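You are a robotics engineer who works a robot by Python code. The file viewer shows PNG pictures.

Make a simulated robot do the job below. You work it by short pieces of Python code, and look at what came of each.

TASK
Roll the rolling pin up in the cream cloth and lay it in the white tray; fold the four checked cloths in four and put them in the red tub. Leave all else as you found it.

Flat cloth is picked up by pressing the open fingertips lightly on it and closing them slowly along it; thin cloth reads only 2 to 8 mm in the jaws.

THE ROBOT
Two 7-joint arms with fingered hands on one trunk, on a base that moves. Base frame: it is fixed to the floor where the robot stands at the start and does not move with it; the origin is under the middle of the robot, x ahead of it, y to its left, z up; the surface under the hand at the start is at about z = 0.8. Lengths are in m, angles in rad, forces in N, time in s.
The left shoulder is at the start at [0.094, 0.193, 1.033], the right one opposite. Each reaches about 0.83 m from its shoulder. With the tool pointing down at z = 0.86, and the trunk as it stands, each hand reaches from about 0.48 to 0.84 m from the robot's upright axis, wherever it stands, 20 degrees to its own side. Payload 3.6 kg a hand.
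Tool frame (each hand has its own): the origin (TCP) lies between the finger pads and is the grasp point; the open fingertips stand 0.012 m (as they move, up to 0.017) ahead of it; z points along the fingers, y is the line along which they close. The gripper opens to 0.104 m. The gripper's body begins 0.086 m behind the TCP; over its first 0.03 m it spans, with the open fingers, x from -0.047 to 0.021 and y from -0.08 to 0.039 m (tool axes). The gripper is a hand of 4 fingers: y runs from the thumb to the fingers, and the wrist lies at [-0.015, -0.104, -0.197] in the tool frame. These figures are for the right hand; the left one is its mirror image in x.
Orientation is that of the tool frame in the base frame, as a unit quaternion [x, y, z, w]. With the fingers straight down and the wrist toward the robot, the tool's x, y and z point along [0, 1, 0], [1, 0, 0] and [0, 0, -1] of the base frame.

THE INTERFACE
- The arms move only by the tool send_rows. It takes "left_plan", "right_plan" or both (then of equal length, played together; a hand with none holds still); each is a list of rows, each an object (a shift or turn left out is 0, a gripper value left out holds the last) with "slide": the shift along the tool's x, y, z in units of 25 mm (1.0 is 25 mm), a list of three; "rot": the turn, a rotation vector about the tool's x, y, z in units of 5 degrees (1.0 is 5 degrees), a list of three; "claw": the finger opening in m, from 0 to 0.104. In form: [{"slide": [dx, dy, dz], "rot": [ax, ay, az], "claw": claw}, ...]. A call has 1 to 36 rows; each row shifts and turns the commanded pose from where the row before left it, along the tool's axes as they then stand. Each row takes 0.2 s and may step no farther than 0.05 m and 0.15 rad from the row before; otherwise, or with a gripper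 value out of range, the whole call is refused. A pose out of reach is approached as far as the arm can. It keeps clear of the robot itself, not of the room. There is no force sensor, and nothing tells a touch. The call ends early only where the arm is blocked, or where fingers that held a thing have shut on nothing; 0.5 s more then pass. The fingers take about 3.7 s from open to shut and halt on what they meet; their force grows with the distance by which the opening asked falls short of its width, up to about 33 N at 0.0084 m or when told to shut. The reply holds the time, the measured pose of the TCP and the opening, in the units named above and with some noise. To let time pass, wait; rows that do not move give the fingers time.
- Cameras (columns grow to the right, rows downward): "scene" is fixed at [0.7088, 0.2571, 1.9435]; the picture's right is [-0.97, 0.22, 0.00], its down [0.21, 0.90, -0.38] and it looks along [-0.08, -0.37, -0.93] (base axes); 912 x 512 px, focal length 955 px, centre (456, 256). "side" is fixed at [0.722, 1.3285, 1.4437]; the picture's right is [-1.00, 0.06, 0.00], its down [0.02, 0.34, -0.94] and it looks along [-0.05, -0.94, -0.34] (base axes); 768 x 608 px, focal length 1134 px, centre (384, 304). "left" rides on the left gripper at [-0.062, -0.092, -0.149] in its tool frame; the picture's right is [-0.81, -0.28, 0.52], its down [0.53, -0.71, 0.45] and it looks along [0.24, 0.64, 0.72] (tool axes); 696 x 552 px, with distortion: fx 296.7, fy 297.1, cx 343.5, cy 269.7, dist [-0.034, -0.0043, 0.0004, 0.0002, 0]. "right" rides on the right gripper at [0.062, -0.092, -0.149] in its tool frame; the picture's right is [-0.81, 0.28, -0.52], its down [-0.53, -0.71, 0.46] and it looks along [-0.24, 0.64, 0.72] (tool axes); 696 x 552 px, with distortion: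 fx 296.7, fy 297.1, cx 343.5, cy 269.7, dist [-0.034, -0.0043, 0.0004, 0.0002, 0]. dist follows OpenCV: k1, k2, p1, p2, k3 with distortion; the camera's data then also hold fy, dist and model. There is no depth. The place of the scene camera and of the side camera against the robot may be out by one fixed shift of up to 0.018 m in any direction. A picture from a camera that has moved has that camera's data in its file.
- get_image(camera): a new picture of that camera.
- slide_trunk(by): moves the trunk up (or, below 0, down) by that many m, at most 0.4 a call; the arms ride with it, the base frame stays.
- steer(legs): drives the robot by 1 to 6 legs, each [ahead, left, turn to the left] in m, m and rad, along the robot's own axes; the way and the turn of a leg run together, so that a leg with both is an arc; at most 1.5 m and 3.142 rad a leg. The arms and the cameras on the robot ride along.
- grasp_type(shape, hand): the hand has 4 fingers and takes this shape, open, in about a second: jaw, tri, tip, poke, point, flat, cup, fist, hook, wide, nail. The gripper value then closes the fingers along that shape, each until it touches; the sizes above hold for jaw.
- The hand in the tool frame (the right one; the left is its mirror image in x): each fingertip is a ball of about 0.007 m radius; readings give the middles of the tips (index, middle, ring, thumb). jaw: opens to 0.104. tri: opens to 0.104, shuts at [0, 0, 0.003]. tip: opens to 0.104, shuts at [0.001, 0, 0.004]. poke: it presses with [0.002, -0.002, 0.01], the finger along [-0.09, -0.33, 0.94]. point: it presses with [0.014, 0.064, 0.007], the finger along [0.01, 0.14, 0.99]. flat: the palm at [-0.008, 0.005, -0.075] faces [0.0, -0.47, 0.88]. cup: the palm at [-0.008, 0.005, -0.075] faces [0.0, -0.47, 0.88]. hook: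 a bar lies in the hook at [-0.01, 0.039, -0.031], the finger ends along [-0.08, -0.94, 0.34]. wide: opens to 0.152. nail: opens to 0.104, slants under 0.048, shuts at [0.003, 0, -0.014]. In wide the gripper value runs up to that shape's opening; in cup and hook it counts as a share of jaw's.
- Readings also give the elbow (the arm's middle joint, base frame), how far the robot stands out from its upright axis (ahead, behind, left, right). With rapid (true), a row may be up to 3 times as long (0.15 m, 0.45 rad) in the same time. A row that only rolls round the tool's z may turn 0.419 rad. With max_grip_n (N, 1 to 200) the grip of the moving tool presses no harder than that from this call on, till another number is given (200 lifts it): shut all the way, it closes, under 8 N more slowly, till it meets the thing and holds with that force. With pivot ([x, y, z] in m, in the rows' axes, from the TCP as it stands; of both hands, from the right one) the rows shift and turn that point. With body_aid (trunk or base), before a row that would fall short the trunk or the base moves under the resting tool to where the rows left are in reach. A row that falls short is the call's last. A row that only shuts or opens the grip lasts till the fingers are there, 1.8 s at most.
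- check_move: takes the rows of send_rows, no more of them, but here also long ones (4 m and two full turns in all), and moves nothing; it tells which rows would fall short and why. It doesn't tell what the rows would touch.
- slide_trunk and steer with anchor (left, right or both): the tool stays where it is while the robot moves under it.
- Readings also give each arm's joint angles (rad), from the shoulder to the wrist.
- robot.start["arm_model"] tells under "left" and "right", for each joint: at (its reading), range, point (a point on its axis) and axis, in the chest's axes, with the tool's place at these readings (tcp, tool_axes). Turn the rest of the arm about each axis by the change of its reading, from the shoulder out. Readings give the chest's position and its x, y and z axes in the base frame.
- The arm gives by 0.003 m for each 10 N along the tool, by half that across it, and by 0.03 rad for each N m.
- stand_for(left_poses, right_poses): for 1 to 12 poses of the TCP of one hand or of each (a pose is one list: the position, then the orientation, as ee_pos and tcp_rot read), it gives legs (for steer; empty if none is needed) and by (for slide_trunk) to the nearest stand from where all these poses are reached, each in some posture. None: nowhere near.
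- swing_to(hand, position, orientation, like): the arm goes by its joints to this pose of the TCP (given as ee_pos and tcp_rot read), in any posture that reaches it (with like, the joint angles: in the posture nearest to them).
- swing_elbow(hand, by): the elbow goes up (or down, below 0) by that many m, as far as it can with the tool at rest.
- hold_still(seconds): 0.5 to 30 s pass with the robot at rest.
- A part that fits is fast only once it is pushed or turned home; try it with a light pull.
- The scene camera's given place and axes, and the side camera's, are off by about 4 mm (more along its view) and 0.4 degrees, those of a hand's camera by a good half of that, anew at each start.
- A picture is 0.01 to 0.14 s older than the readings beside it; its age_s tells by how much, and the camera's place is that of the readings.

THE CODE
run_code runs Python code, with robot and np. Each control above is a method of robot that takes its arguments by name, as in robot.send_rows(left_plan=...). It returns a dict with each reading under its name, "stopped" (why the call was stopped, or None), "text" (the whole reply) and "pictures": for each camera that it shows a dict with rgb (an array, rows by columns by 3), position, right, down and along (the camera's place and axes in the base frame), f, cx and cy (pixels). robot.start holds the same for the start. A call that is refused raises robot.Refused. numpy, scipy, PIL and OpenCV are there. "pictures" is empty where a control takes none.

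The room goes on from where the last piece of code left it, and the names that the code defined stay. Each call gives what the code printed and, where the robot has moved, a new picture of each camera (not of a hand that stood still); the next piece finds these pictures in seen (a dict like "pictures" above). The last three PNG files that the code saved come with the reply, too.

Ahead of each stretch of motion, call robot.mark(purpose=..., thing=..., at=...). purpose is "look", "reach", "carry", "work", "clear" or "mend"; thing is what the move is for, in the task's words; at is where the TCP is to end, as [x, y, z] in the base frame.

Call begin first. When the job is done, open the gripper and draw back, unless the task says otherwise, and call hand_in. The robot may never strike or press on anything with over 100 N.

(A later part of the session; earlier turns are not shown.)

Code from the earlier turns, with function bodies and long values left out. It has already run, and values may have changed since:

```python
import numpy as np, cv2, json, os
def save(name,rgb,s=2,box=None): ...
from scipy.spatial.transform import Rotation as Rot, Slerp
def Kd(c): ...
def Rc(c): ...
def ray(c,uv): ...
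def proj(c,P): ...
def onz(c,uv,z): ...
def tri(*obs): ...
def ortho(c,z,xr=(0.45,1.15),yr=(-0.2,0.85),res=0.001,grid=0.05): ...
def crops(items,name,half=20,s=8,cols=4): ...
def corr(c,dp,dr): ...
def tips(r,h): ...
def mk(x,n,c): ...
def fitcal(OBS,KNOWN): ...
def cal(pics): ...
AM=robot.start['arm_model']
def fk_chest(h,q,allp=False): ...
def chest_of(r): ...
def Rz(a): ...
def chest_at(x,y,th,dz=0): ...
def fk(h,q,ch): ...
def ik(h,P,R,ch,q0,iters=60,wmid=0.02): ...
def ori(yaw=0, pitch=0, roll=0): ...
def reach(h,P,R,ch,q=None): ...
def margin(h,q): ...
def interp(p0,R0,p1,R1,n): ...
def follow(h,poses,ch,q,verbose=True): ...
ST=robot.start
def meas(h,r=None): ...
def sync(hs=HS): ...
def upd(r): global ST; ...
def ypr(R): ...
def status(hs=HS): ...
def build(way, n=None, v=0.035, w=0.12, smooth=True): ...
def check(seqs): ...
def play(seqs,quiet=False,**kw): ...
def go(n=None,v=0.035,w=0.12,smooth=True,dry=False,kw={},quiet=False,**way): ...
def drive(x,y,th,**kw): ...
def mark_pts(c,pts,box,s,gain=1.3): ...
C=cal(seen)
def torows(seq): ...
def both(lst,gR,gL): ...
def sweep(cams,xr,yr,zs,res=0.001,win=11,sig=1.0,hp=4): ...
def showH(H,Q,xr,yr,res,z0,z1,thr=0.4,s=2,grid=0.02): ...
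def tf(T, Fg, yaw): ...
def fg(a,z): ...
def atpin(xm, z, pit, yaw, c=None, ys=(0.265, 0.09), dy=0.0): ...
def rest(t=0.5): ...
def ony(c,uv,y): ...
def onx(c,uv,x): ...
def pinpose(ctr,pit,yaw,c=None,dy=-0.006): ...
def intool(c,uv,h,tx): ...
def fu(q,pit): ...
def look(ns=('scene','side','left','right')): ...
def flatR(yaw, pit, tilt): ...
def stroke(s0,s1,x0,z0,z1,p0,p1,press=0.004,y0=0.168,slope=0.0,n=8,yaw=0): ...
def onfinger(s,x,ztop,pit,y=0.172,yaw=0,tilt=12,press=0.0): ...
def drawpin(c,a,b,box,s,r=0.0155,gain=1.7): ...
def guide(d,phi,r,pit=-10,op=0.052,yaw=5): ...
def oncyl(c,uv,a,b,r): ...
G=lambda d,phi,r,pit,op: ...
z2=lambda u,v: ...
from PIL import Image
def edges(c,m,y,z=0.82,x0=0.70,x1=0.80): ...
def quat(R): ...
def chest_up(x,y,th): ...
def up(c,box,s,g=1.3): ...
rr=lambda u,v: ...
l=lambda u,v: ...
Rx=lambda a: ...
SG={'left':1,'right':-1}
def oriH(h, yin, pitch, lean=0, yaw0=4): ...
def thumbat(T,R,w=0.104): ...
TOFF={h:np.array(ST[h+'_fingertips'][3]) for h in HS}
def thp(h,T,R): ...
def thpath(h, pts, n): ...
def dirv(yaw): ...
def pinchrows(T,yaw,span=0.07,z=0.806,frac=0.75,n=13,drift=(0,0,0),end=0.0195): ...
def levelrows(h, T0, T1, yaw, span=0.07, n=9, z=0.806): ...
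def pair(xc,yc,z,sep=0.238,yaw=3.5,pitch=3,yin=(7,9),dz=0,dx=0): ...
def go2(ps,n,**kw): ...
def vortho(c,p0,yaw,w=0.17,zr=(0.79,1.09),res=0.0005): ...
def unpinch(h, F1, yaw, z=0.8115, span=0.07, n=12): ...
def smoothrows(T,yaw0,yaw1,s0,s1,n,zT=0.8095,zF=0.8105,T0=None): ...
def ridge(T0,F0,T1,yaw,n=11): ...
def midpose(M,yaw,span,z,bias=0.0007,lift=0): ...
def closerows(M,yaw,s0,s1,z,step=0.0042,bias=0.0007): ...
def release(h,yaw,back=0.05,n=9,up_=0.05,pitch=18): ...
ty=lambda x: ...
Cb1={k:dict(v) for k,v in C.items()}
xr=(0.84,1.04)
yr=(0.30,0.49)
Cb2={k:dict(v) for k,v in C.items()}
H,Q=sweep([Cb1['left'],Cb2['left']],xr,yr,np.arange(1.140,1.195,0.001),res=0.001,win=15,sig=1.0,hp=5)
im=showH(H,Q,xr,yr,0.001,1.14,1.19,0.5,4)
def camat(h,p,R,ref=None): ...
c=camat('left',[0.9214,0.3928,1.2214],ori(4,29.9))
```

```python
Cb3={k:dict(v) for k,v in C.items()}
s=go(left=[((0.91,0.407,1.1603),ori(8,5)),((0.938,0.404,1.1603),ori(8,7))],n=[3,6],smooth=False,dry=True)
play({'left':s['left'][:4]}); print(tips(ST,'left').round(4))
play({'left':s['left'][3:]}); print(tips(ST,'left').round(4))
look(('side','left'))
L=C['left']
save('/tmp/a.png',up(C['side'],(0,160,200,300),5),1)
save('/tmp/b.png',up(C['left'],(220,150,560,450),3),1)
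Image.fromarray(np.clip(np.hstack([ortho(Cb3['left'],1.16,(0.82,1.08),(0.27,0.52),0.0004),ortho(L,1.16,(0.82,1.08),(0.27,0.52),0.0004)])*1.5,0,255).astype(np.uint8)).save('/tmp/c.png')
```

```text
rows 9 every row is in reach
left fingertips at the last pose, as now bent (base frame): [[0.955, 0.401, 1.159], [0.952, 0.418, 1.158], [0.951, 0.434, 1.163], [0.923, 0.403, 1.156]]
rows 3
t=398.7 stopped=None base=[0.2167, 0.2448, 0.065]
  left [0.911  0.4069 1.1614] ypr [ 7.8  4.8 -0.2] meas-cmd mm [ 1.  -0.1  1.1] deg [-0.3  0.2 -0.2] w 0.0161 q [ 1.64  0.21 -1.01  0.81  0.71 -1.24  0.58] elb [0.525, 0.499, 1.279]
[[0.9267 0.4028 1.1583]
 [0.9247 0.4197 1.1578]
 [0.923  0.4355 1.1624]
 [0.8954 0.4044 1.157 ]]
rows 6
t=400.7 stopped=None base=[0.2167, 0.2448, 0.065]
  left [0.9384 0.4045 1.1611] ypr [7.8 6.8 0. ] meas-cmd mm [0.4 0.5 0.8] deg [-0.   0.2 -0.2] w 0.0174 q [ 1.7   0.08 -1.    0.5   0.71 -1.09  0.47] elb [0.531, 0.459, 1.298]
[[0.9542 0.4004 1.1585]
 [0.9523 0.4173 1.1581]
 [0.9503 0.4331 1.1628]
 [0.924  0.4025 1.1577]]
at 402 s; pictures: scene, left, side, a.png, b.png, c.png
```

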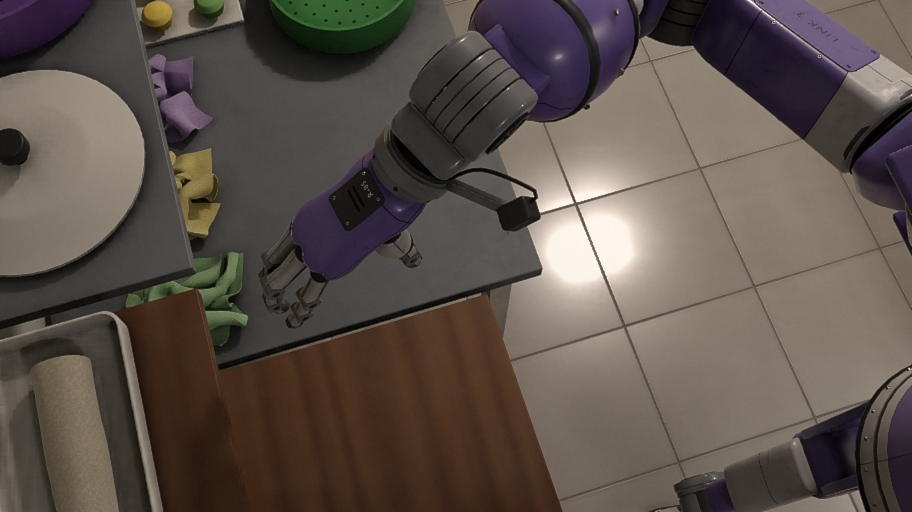

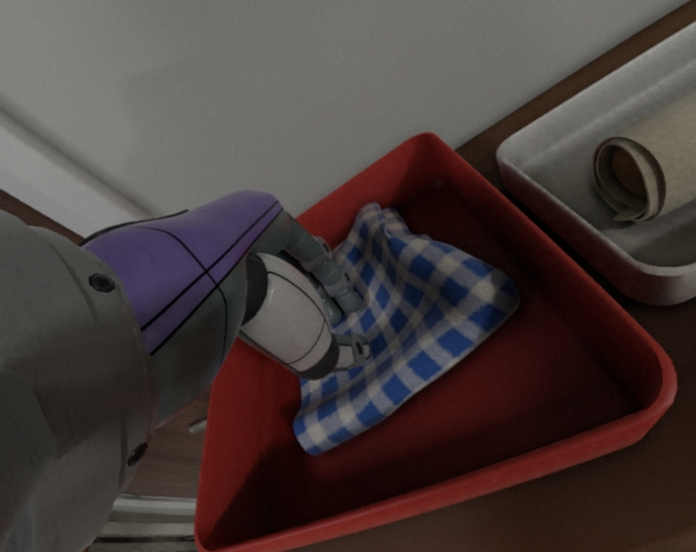

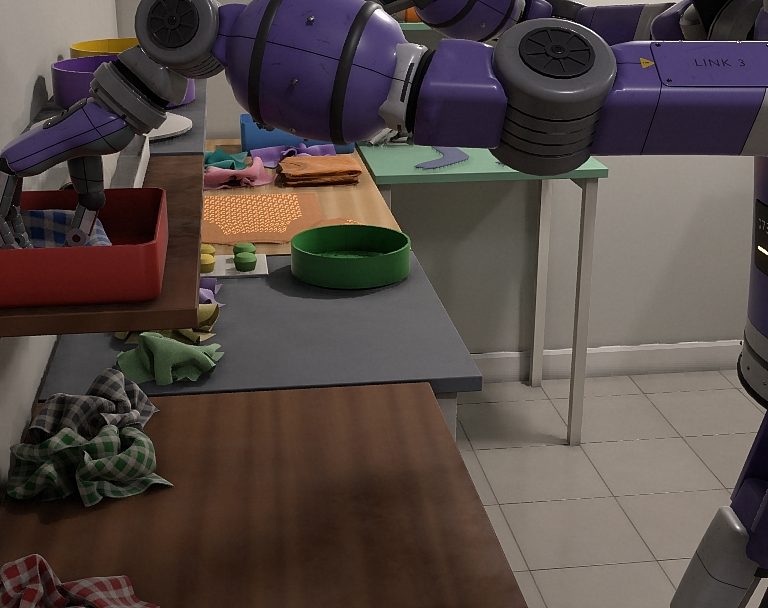

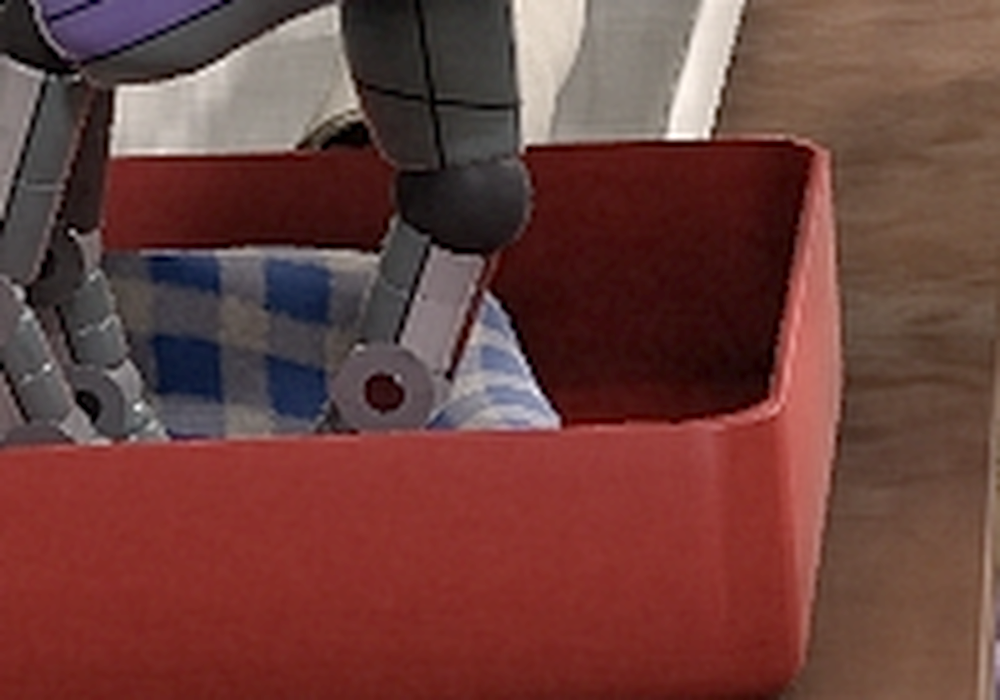

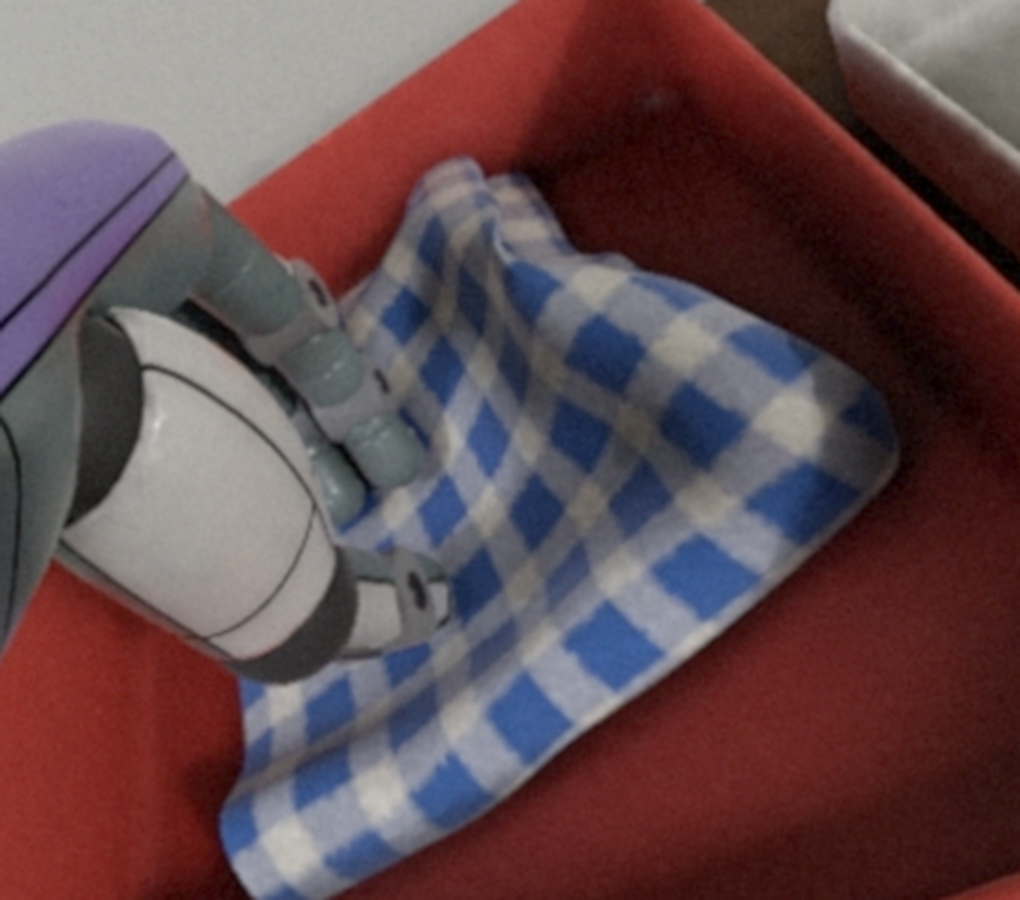

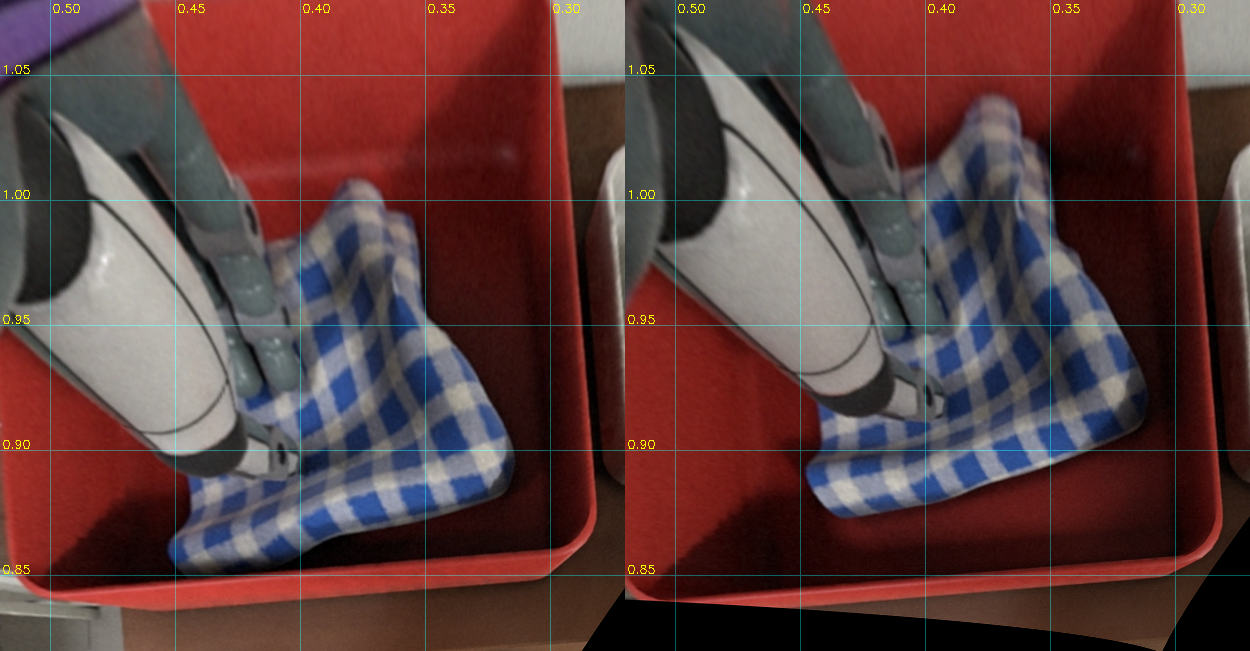

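```python
Cb4={k:dict(v) for k,v in C.items()}
go(left=[((0.916,0.421,1.1603),ori(8,5.5))],n=[6],smooth=False)
look(('side','left'))
L=C['left']
save('/tmp/a.png',up(C['side'],(0,160,200,300),5),1)
save('/tmp/b.png',up(C['left'],(220,150,560,450),3),1)
Image.fromarray(np.clip(np.hstack([ortho(Cb4['left'],1.16,(0.82,1.08),(0.27,0.52),0.0004),ortho(L,1.16,(0.82,1.08),(0.27,0.52),0.0004)])*1.5,0,255).astype(np.uint8)).save('/tmp/c.png')
```

```text
rows 6
t=405.9 stopped=None base=[0.2167, 0.2448, 0.065]
  left [0.9168 0.4219 1.1612] ypr [7.9 5.3 0. ] meas-cmd mm [0.8 0.9 0.9] deg [ 0.   0.2 -0.1] w 0.0169 q [ 1.65  0.21 -0.99  0.76  0.71 -1.21  0.54] elb [0.525, 0.501, 1.28]
at 407 s; pictures: scene, left, side, a.png, b.png, c.png
```

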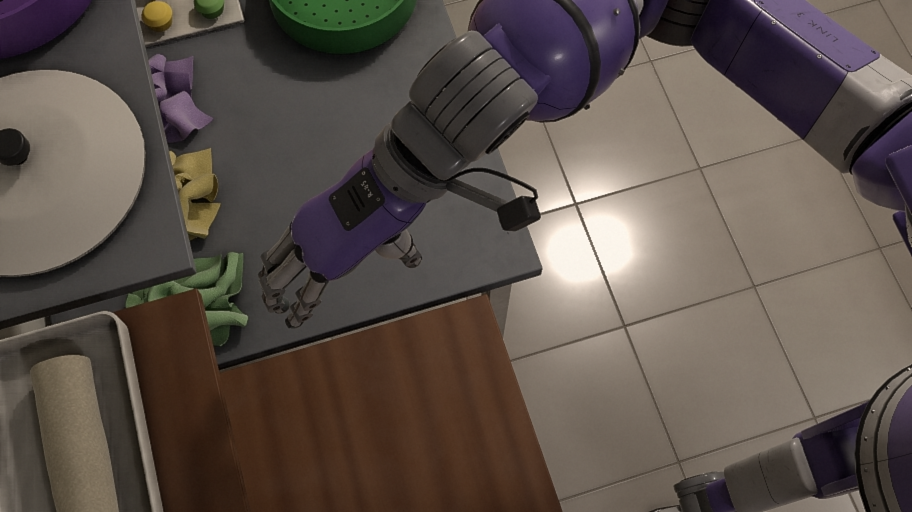

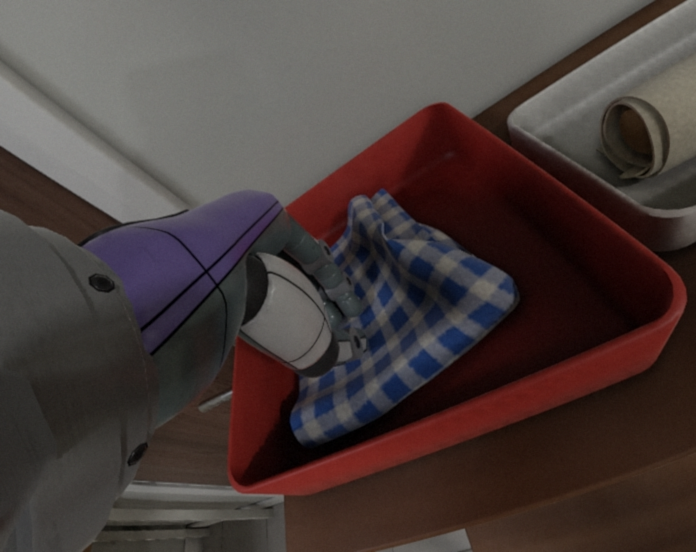

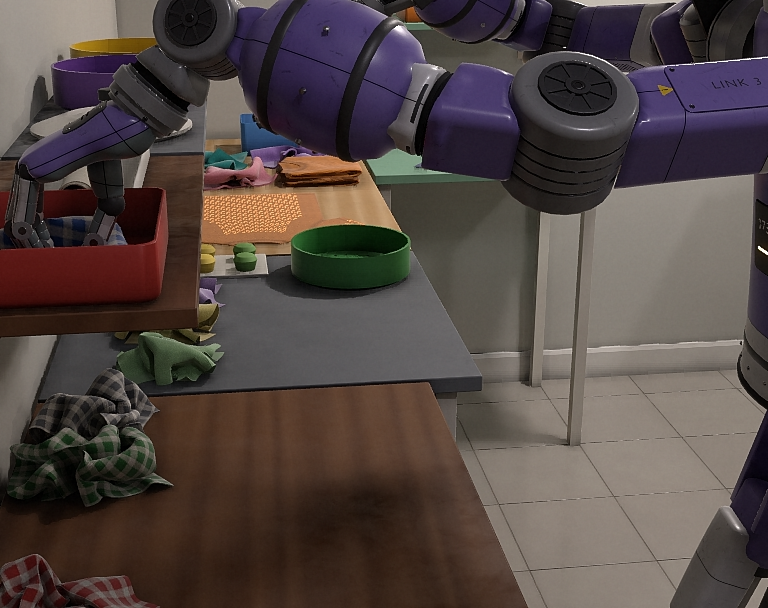

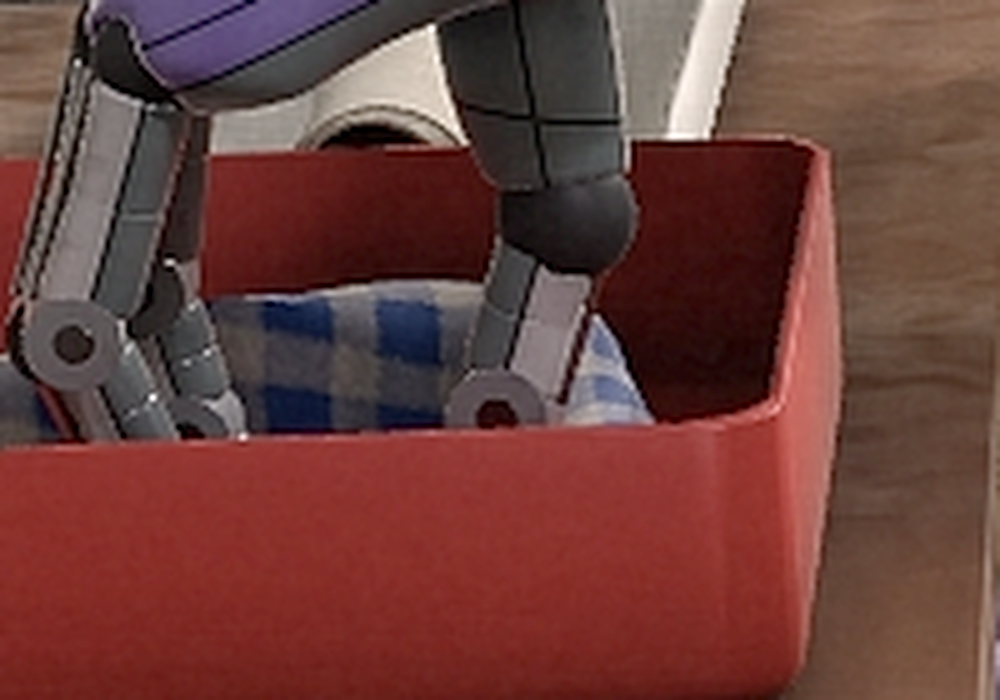

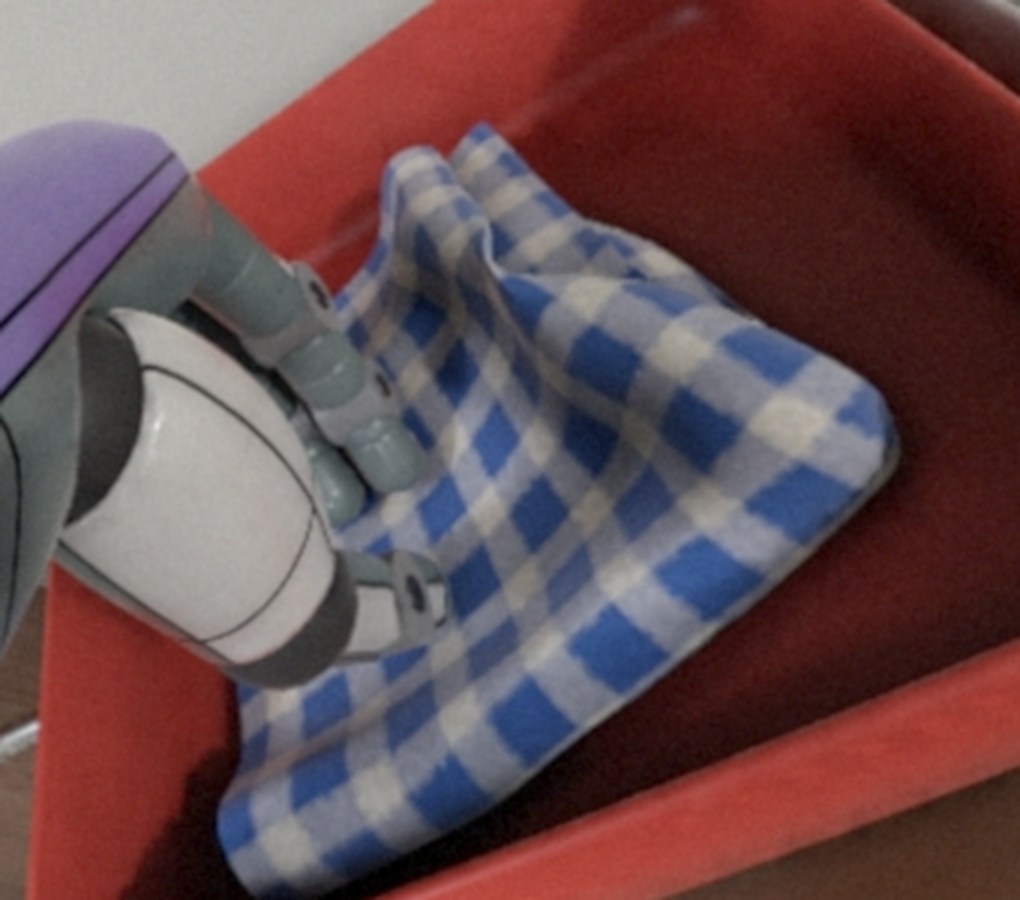

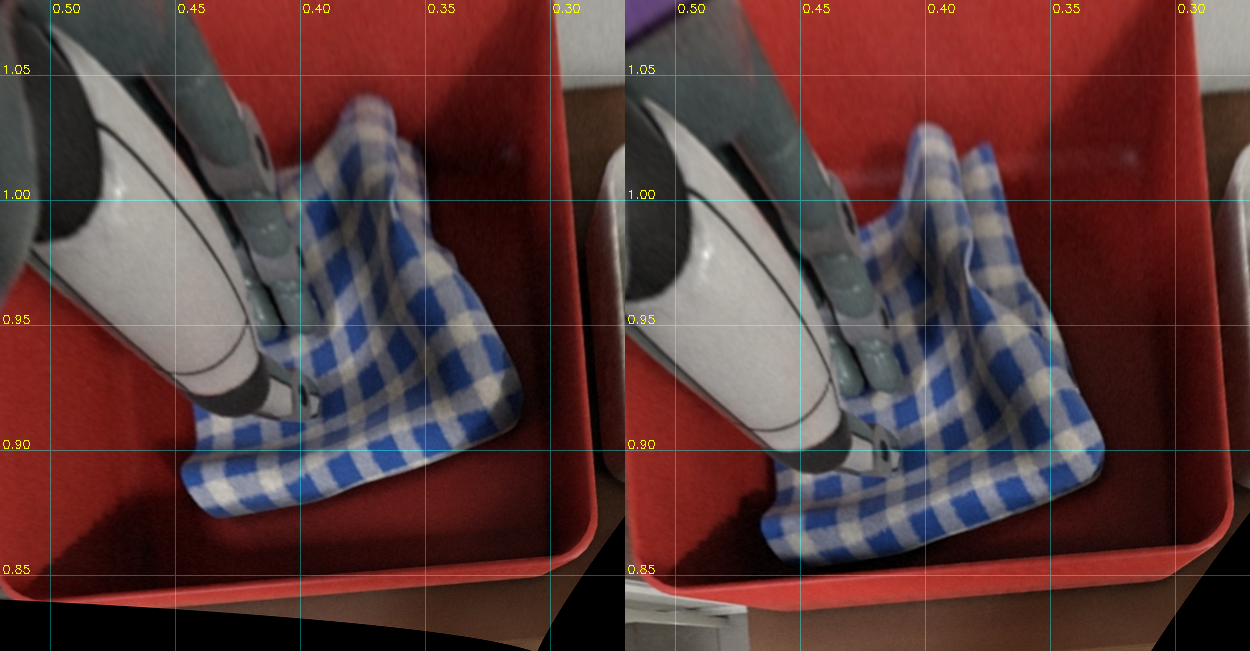

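```python
robot.mark(purpose='clear',thing='blue checked cloth',at=[0.83,0.48,1.26])
go(left=[((0.914,0.422,1.20),ori(8,6),0.016),((0.885,0.45,1.25),ori(3,6),0.04),((0.835,0.48,1.26),ori(-4,6),0.07)],n=[3,4,5])
look()
L=C['left']
Image.fromarray(np.clip(ortho(L,1.16,(0.82,1.08),(0.27,0.52),0.0004)*1.5,0,255).astype(np.uint8)).save('/tmp/a.png')
uv=proj(L,np.array([[0.937,0.392,1.16]]))[0].astype(int)
save('/tmp/b.png',up(L,(uv[0]-110,uv[1]-110,uv[0]+110,uv[1]+110),4.5,1.5),1)
save('/tmp/c.png',C['right']['rgb'],1.5)
Cb5={k:dict(v) for k,v in C.items()}
```

```text
rows 12
t=411.2 stopped=None base=[0.2167, 0.2448, 0.065]
  left [0.8358 0.4806 1.2603] ypr [-4.1  6.2  0.1] meas-cmd mm [0.8 0.6 0.3] deg [ 0.  -0.2 -0.1] w 0.0719 q [ 1.68  0.56 -0.87  1.26  0.96 -1.46  0.37] elb [0.486, 0.602, 1.293]
at 414 s; pictures: scene, left, side, a.png, b.png, c.png
```

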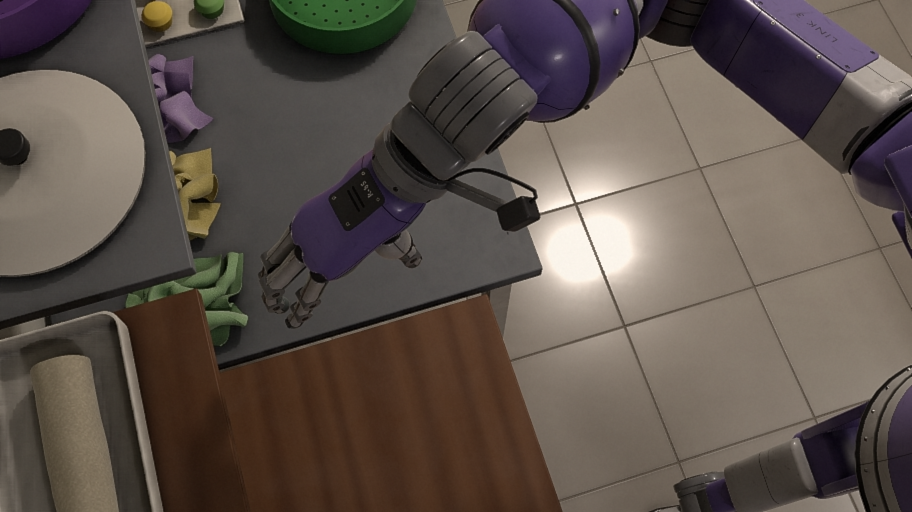

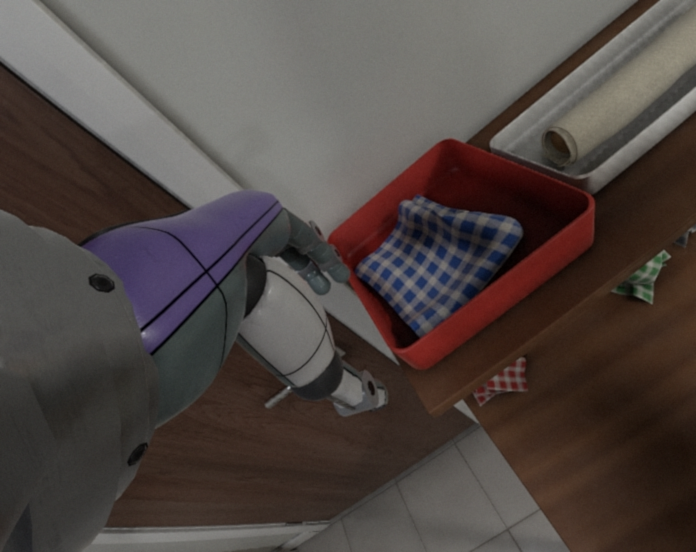

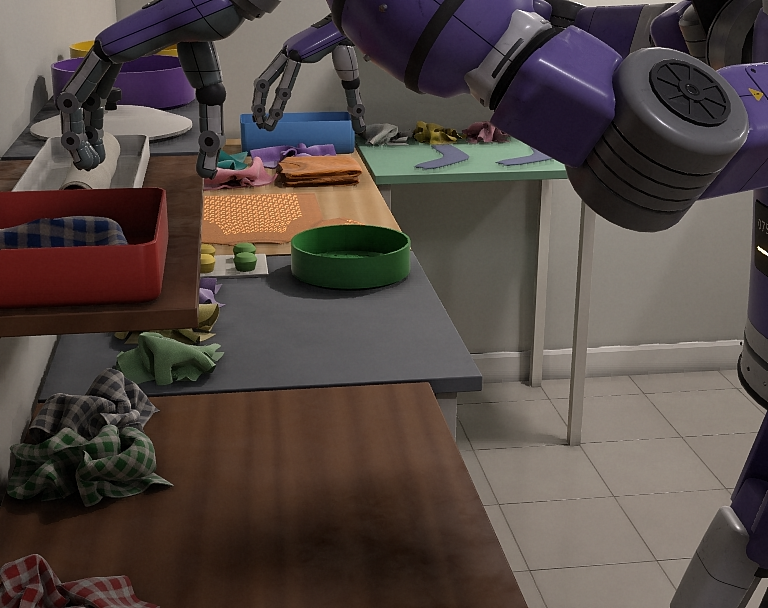

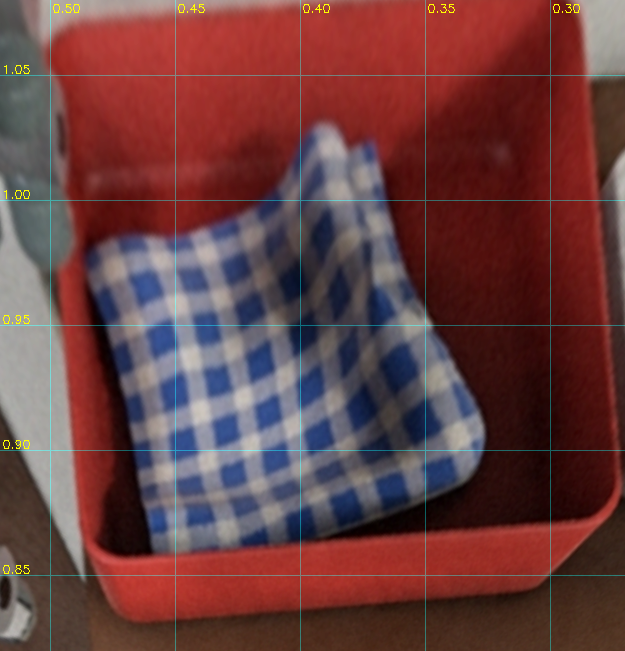

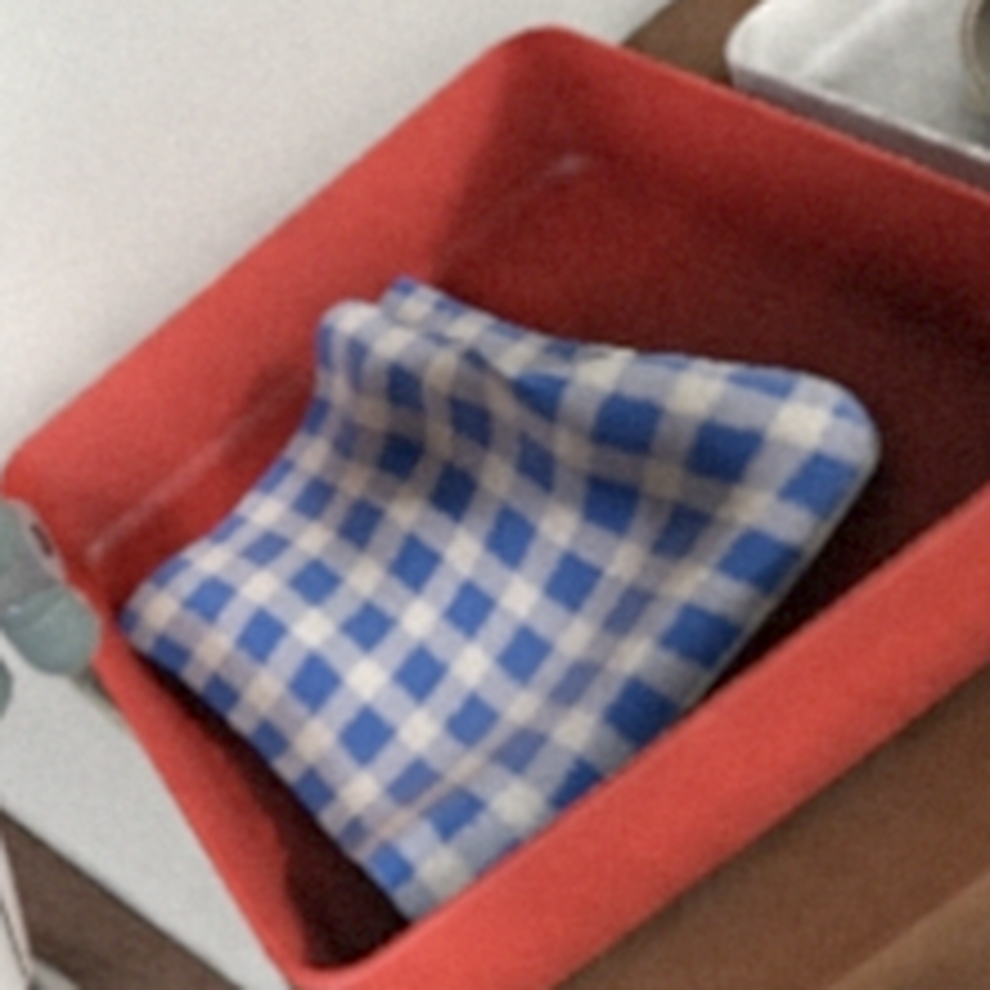

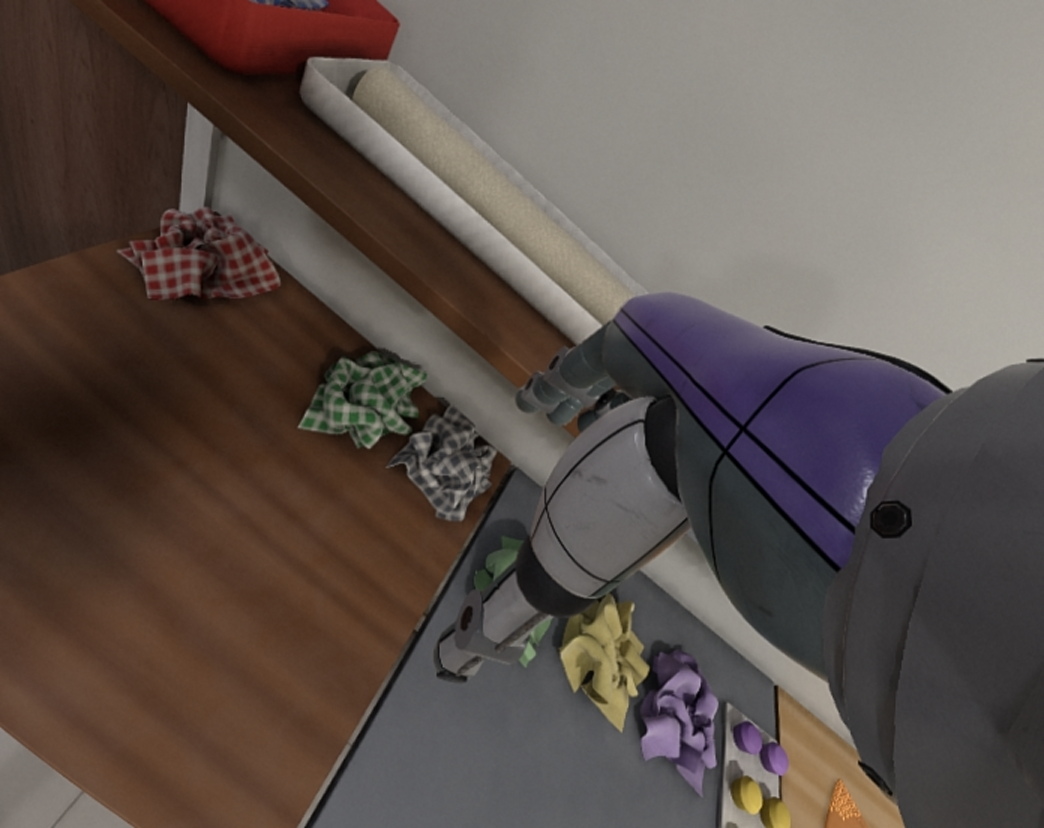

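```python
R_=C['right'];L=C['left']
save('/tmp/a.png',up(R_,(60,120,220,220),6,1.5),1)
uv=proj(L,np.array([[0.88,0.43,0.805]]))[0].astype(int);print(uv)
save('/tmp/b.png',up(L,(uv[0]-60,uv[1]-50,uv[0]+60,uv[1]+50),7,1.6),1)
print(TOFF,SG)
print([ (j['range']) for j in robot.start['arm_model']['left']['joints']] if 'joints' in robot.start['arm_model']['left'] else robot.start['arm_model']['left'])
```

```text
[504 395]
{'left': array([-0.0005, -0.0604,  0.002 ]), 'right': array([-0.0003, -0.0586,  0.0016])} {'left': 1, 'right': -1}
{'at': [2.16211, 0.92625, -1.07669, 2.1567, 1.19712, -1.71391, 1.10148], 'range': [[-1.15192, 2.96706], [-0.40143, 2.56563], [-2.56563, 2.56563], [0.03491, 2.51327], [-2.86234, 2.86234], [-2.00713, 2.00713], [-3.00197, 3.00197]], 'point': [[0.02, 0.1246, 0.0], [0.02, 0.1926, 0.0], [0.0667, 0.2674, 0.0314], [0.185, 0.4266, 0.1274], [0.2014, 0.3561, 0.1915], [0.1995, 0.1832, 0.2835], [0.2522, 0.1831, 0.2677]], 'axis': [[0.0, -1.0, 0.0], [-0.5575, 0.0, 0.8302], [-0.4988, -0.7993, -0.335], [0.8055, -0.285, -0.5195], [0.0093, 0.8828, -0.4697], [-0.2575, -0.4518, -0.8541], [-0.9577, 0.0017, 0.2879]], 'slides': [False, False, False, False, False, False, False], 'tcp': [0.4004, 0.1679, 0.1863], 'tool_axes': [[0.0017, 1.0, 0.0], [0.8062, -0.0014, 0.5916], [0.5916, -0.001, -0.8062]]}
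at 414 s; pictures: a.png, b.png
```

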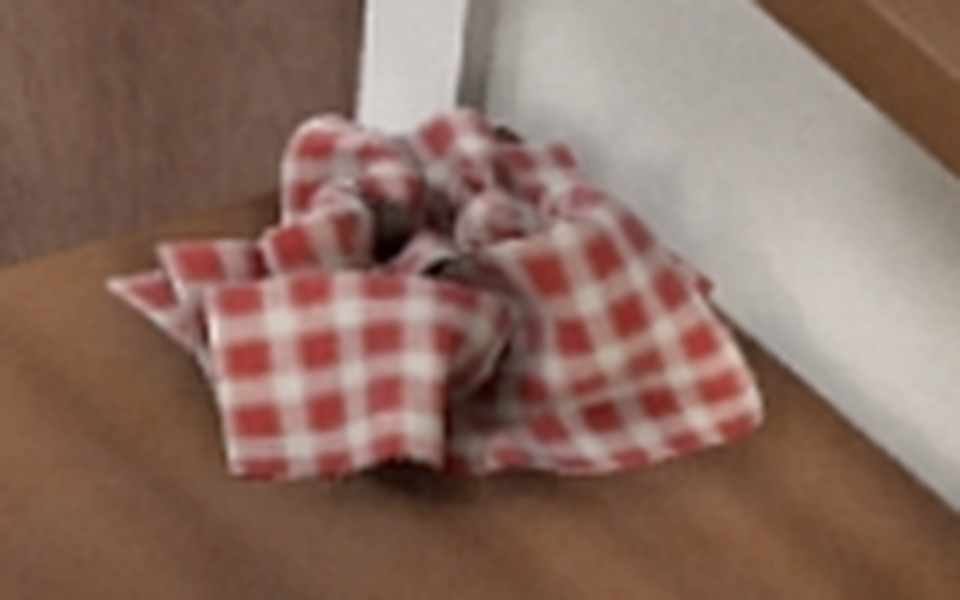

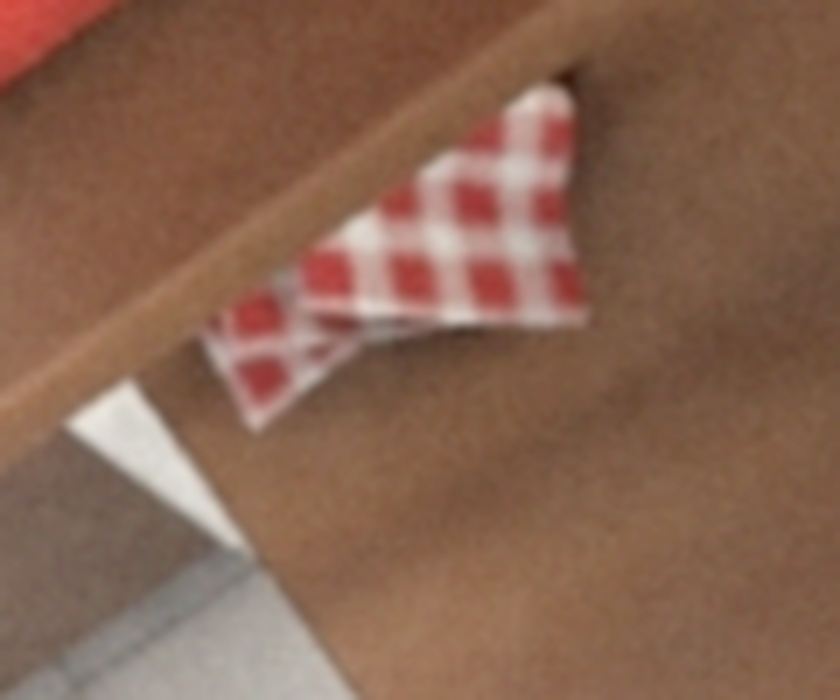

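```python
print('FR',tri((L,(527.6,390.7)),(R_,(98.7,199.2))),onz(L,(527.6,390.7),0.803))
print('FL',tri((L,(480.7,406.4)),(R_,(78,167.5))),onz(L,(480.7,406.4),0.803))
print('pleat1',tri((L,(487.3,388.5)),(R_,(94.5,168))))
print('pleat2',tri((L,(473,392.5)),(R_,(86.3,160.7))))
print('table edge',[onz(L,uv,0.8).round(3) for uv in [(462.7,399.6),(479.7,424.3),(495,445)]])
print('BR',onz(R_,(60+762/6,120+420/6),0.803))
ql=np.array([1.55,0.39,-1.04,1.27,0.4,-1.07,0.85]);qr=np.array([1.55,0.39,-1.04,1.27,0.4,-1.07,0.85])
print(ST['right_joint angles'])
print(AM['right']['range'])
```

```text
FR (array([0.8692, 0.3936, 0.8027]), array([0., 0.])) [0.8692 0.3936 0.803 ]
FL (array([0.8846, 0.474 , 0.8029]), array([0.0005, 0.0005])) [0.8841 0.4741 0.803 ]
pleat1 (array([0.8978, 0.4465, 0.8221]), array([0.0003, 0.0003]))
pleat2 (array([0.9028, 0.4722, 0.8166]), array([0.003, 0.003]))
table edge [array([0.909, 0.496, 0.8  ]), array([0.861, 0.492, 0.8  ]), array([0.824, 0.488, 0.8  ])]
BR [1.0294 0.348  0.803 ]
[1.292, 1.243, -0.756, 1.925, -1.869, 1.269, -2.745]
[[-1.15192, 2.96706], [-0.40143, 2.56563], [-2.56563, 2.56563], [0.03491, 2.51327], [-2.86234, 2.86234], [-2.00713, 2.00713], [-3.00197, 3.00197]]
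at 414 s; pictures: none, as the robot has not moved
```

```python
Image.fromarray(np.clip(np.hstack([ortho(L,0.803,(0.84,0.96),(0.35,0.51),0.0003,0.01),ortho(R_,0.803,(0.84,0.96),(0.35,0.51),0.0003,0.01)])*1.6,0,255).astype(np.uint8)).save('/tmp/a.png')
def dragposes(h,pts): return [(thp(h,T,R),R) for T,R in pts]
TL=[((0.894,0.467,0.807),oriH('left',10,33,17)),((0.77,0.43,0.807),oriH('left',8,30,10)),((0.595,0.415,0.807),oriH('left',5,14,0))]
TR=[((0.882,0.398,0.807),oriH('right',10,33,17)),((0.775,0.29,0.807),oriH('right',8,30,10)),((0.61,0.175,0.807),oriH('right',5,14,0))]
qL0=np.array(ST['left_joint angles']);qR0=np.array(ST['right_joint angles'])
for by in (0.30,0.34,0.38):
    print('by',by);ch=chest_at(0.115,by,0.06,0)
    follow('left',[((0.75,0.47,0.9),ori(-4,25))]+dragposes('left',TL),ch,qL0)
    follow('right',[((0.72,0.3,0.88),ori(15,25))]+dragposes('right',TR),ch,qR0)
```

```text
by 0.3
  left [0.75 0.47 0.9 ] err=0.000 worst=0.000 q=[ 1.71  0.77 -0.94  2.    0.5  -1.25  0.91] min margin 0.52@4 elbow=[0.41 0.71 0.93]
  left [0.944 0.472 0.84 ] err=0.000 worst=0.000 q=[ 1.8   0.38 -0.97  0.9   0.75 -0.43  0.59] min margin 0.78@2 elbow=[0.47 0.61 0.93]
  left [0.822 0.432 0.838] err=0.000 worst=0.000 q=[ 1.55  0.57 -0.88  1.68  0.29 -0.94  0.97] min margin 0.83@4 elbow=[0.42 0.66 0.88]
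  left [0.653 0.414 0.824] err=0.000 worst=0.000 q=[ 1.63  0.71 -1.09  2.24  0.43 -1.57  1.16] min margin 0.28@4 elbow=[0.41 0.69 0.91]
  right [0.72 0.3  0.88] err=0.000 worst=0.000 q=[ 2.3   0.67 -1.75  2.08 -2.66  1.19 -1.62] min margin 0.21@5 elbow=[ 0.49 -0.04  1.05]
  right [0.931 0.401 0.839] err=0.001 worst=0.001 q=[ 2.14  0.08 -1.85  0.81 -2.72  0.42 -1.4 ] min margin 0.14@5 elbow=[0.53 0.13 1.01]
  right [0.825 0.295 0.837] err=0.011 worst=0.011 q=[ 2.06  0.61 -1.63  1.67 -2.83  0.86 -1.56] min margin 0.03@5 elbow=[ 0.5  -0.02  0.99]
  right [0.666 0.184 0.823] err=0.000 worst=0.001 q=[ 2.09  1.02 -1.61  2.28 -2.57  1.22 -1.78] min margin 0.23@4 elbow=[ 0.42 -0.13  1.01]
by 0.34
  left [0.75 0.47 0.9 ] err=0.000 worst=0.000 q=[ 1.76  0.68 -1.01  1.99  0.45 -1.32  0.98] min margin 0.53@4 elbow=[0.43 0.73 0.94]
  left [0.944 0.472 0.84 ] err=0.000 worst=0.000 q=[ 1.8   0.32 -1.    0.92  0.59 -0.46  0.75] min margin 0.72@2 elbow=[0.48 0.63 0.93]
  left [0.822 0.432 0.838] err=0.000 worst=0.000 q=[ 1.58  0.48 -0.94  1.66  0.22 -0.99  1.03] min margin 0.85@4 elbow=[0.43 0.68 0.88]
  left [0.653 0.414 0.824] err=0.000 worst=0.000 q=[ 1.71  0.59 -1.2   2.2   0.41 -1.63  1.24] min margin 0.32@4 elbow=[0.44 0.7  0.91]
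  right [0.72 0.3  0.88] err=0.000 worst=0.000 q=[ 2.16  0.81 -1.59  2.13 -2.66  1.17 -1.77] min margin 0.20@5 elbow=[ 0.47 -0.04  1.02]
  right [0.931 0.401 0.839] err=0.001 worst=0.001 q=[ 2.03  0.23 -1.57  0.94 -2.75  0.46 -1.66] min margin 0.11@5 elbow=[0.53 0.13 0.98]
  right [0.825 0.295 0.837] err=0.001 worst=0.001 q=[ 1.79  0.69 -1.26  1.71 -2.83  0.86 -1.88] min margin 0.03@5 elbow=[ 0.47 -0.01  0.94]
  right [0.666 0.184 0.823] err=0.000 worst=0.001 q=[ 1.92  1.15 -1.42  2.29 -2.54  1.16 -1.93] min margin 0.23@4 elbow=[ 0.39 -0.11  0.99]
by 0.38
  left [0.75 0.47 0.9 ] err=0.000 worst=0.000 q=[ 1.81  0.58 -1.09  1.96  0.4  -1.38  1.04] min margin 0.55@4 elbow=[0.45 0.74 0.94]
  left [0.944 0.472 0.84 ] err=0.000 worst=0.000 q=[ 1.82  0.25 -1.04  0.9   0.47 -0.49  0.89] min margin 0.65@2 elbow=[0.49 0.65 0.93]
  left [0.822 0.432 0.838] err=0.000 worst=0.000 q=[ 1.62  0.4  -1.01  1.63  0.17 -1.04  1.1 ] min margin 0.80@2 elbow=[0.45 0.69 0.88]
  left [0.653 0.414 0.824] err=0.000 worst=0.000 q=[ 1.79  0.47 -1.29  2.14  0.4  -1.68  1.32] min margin 0.33@6 elbow=[0.46 0.71 0.92]
  right [0.72 0.3  0.88] err=0.000 worst=0.000 q=[ 1.99  0.93 -1.39  2.16 -2.65  1.13 -1.93] min margin 0.22@5 elbow=[ 0.44 -0.03  0.99]
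  right [0.931 0.401 0.839] err=0.001 worst=0.001 q=[ 1.92  0.32 -1.33  1.02 -2.72  0.48 -1.92] min margin 0.14@5 elbow=[0.52 0.14 0.95]
  right [0.825 0.295 0.837] err=0.001 worst=0.001 q=[ 1.61  0.73 -1.01  1.73 -2.77  0.84 -2.09] min margin 0.09@5 elbow=[0.45 0.02 0.91]
  right [0.666 0.184 0.823] err=0.000 worst=0.000 q=[ 1.72  1.26 -1.2   2.27 -2.49  1.08 -2.06] min margin 0.24@4 elbow=[ 0.35 -0.09  0.99]
at 414 s; pictures: a.png
```

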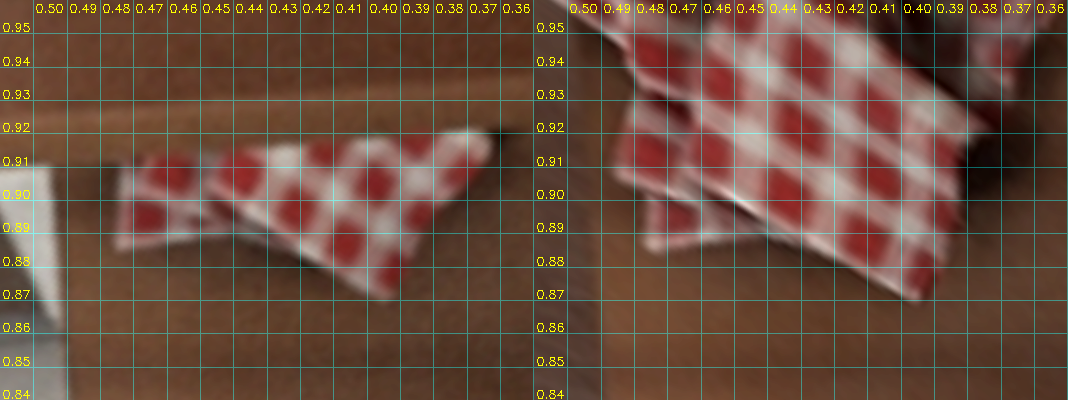

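```python
robot.mark(purpose='reach',thing='red checked cloth',at=[0.944,0.472,0.84])
drive(0.115,0.34,0.06)
r=upd(robot.slide_trunk(by=-0.26));sync();status()
look()
save('/tmp/a.png',C['right']['rgb'],1.5);save('/tmp/b.png',C['left']['rgb'],1.5)
print(ST['trunk travel left (down, up)'])
```

```text
t=416.6 stopped=None base=[0.1132, 0.3428, 0.056]
  left [0.7372 0.5706 1.2596] ypr [-4.5  6.1  0.2] meas-cmd mm [0. 0. 0.] deg [0. 0. 0.] w 0.0726 q [ 1.68  0.56 -0.87  1.26  0.96 -1.46  0.37] elb [0.387, 0.695, 1.293]
  right [0.6148 0.0584 1.187 ] ypr [15.3  5.8  0.3] meas-cmd mm [0. 0. 0.] deg [0. 0. 0.] w 0.0977 q [ 1.29  1.24 -0.76  1.92 -1.87  1.27 -2.74] elb [0.273, -0.133, 1.263]
t=420.7 stopped=None base=[0.1128, 0.3432, 0.056]
  left [0.7356 0.5714 1.0006] ypr [-4.5  6.2 -0.1] meas-cmd mm [0. 0. 0.] deg [0. 0. 0.] w 0.0726 q [ 1.86  0.52 -0.46  1.66  0.76 -1.82  0.39] elb [0.455, 0.697, 0.964]
  right [0.6138 0.0595 0.9282] ypr [15.1  5.8  0.2] meas-cmd mm [0. 0. 0.] deg [0. 0. 0.] w 0.0977 q [ 1.29  1.46 -0.31  2.19 -1.77  1.24 -2.65] elb [0.282, -0.152, 1.015]
[-0.26, 0.276]
at 423 s; pictures: scene, right, left, side, a.png, b.png
```

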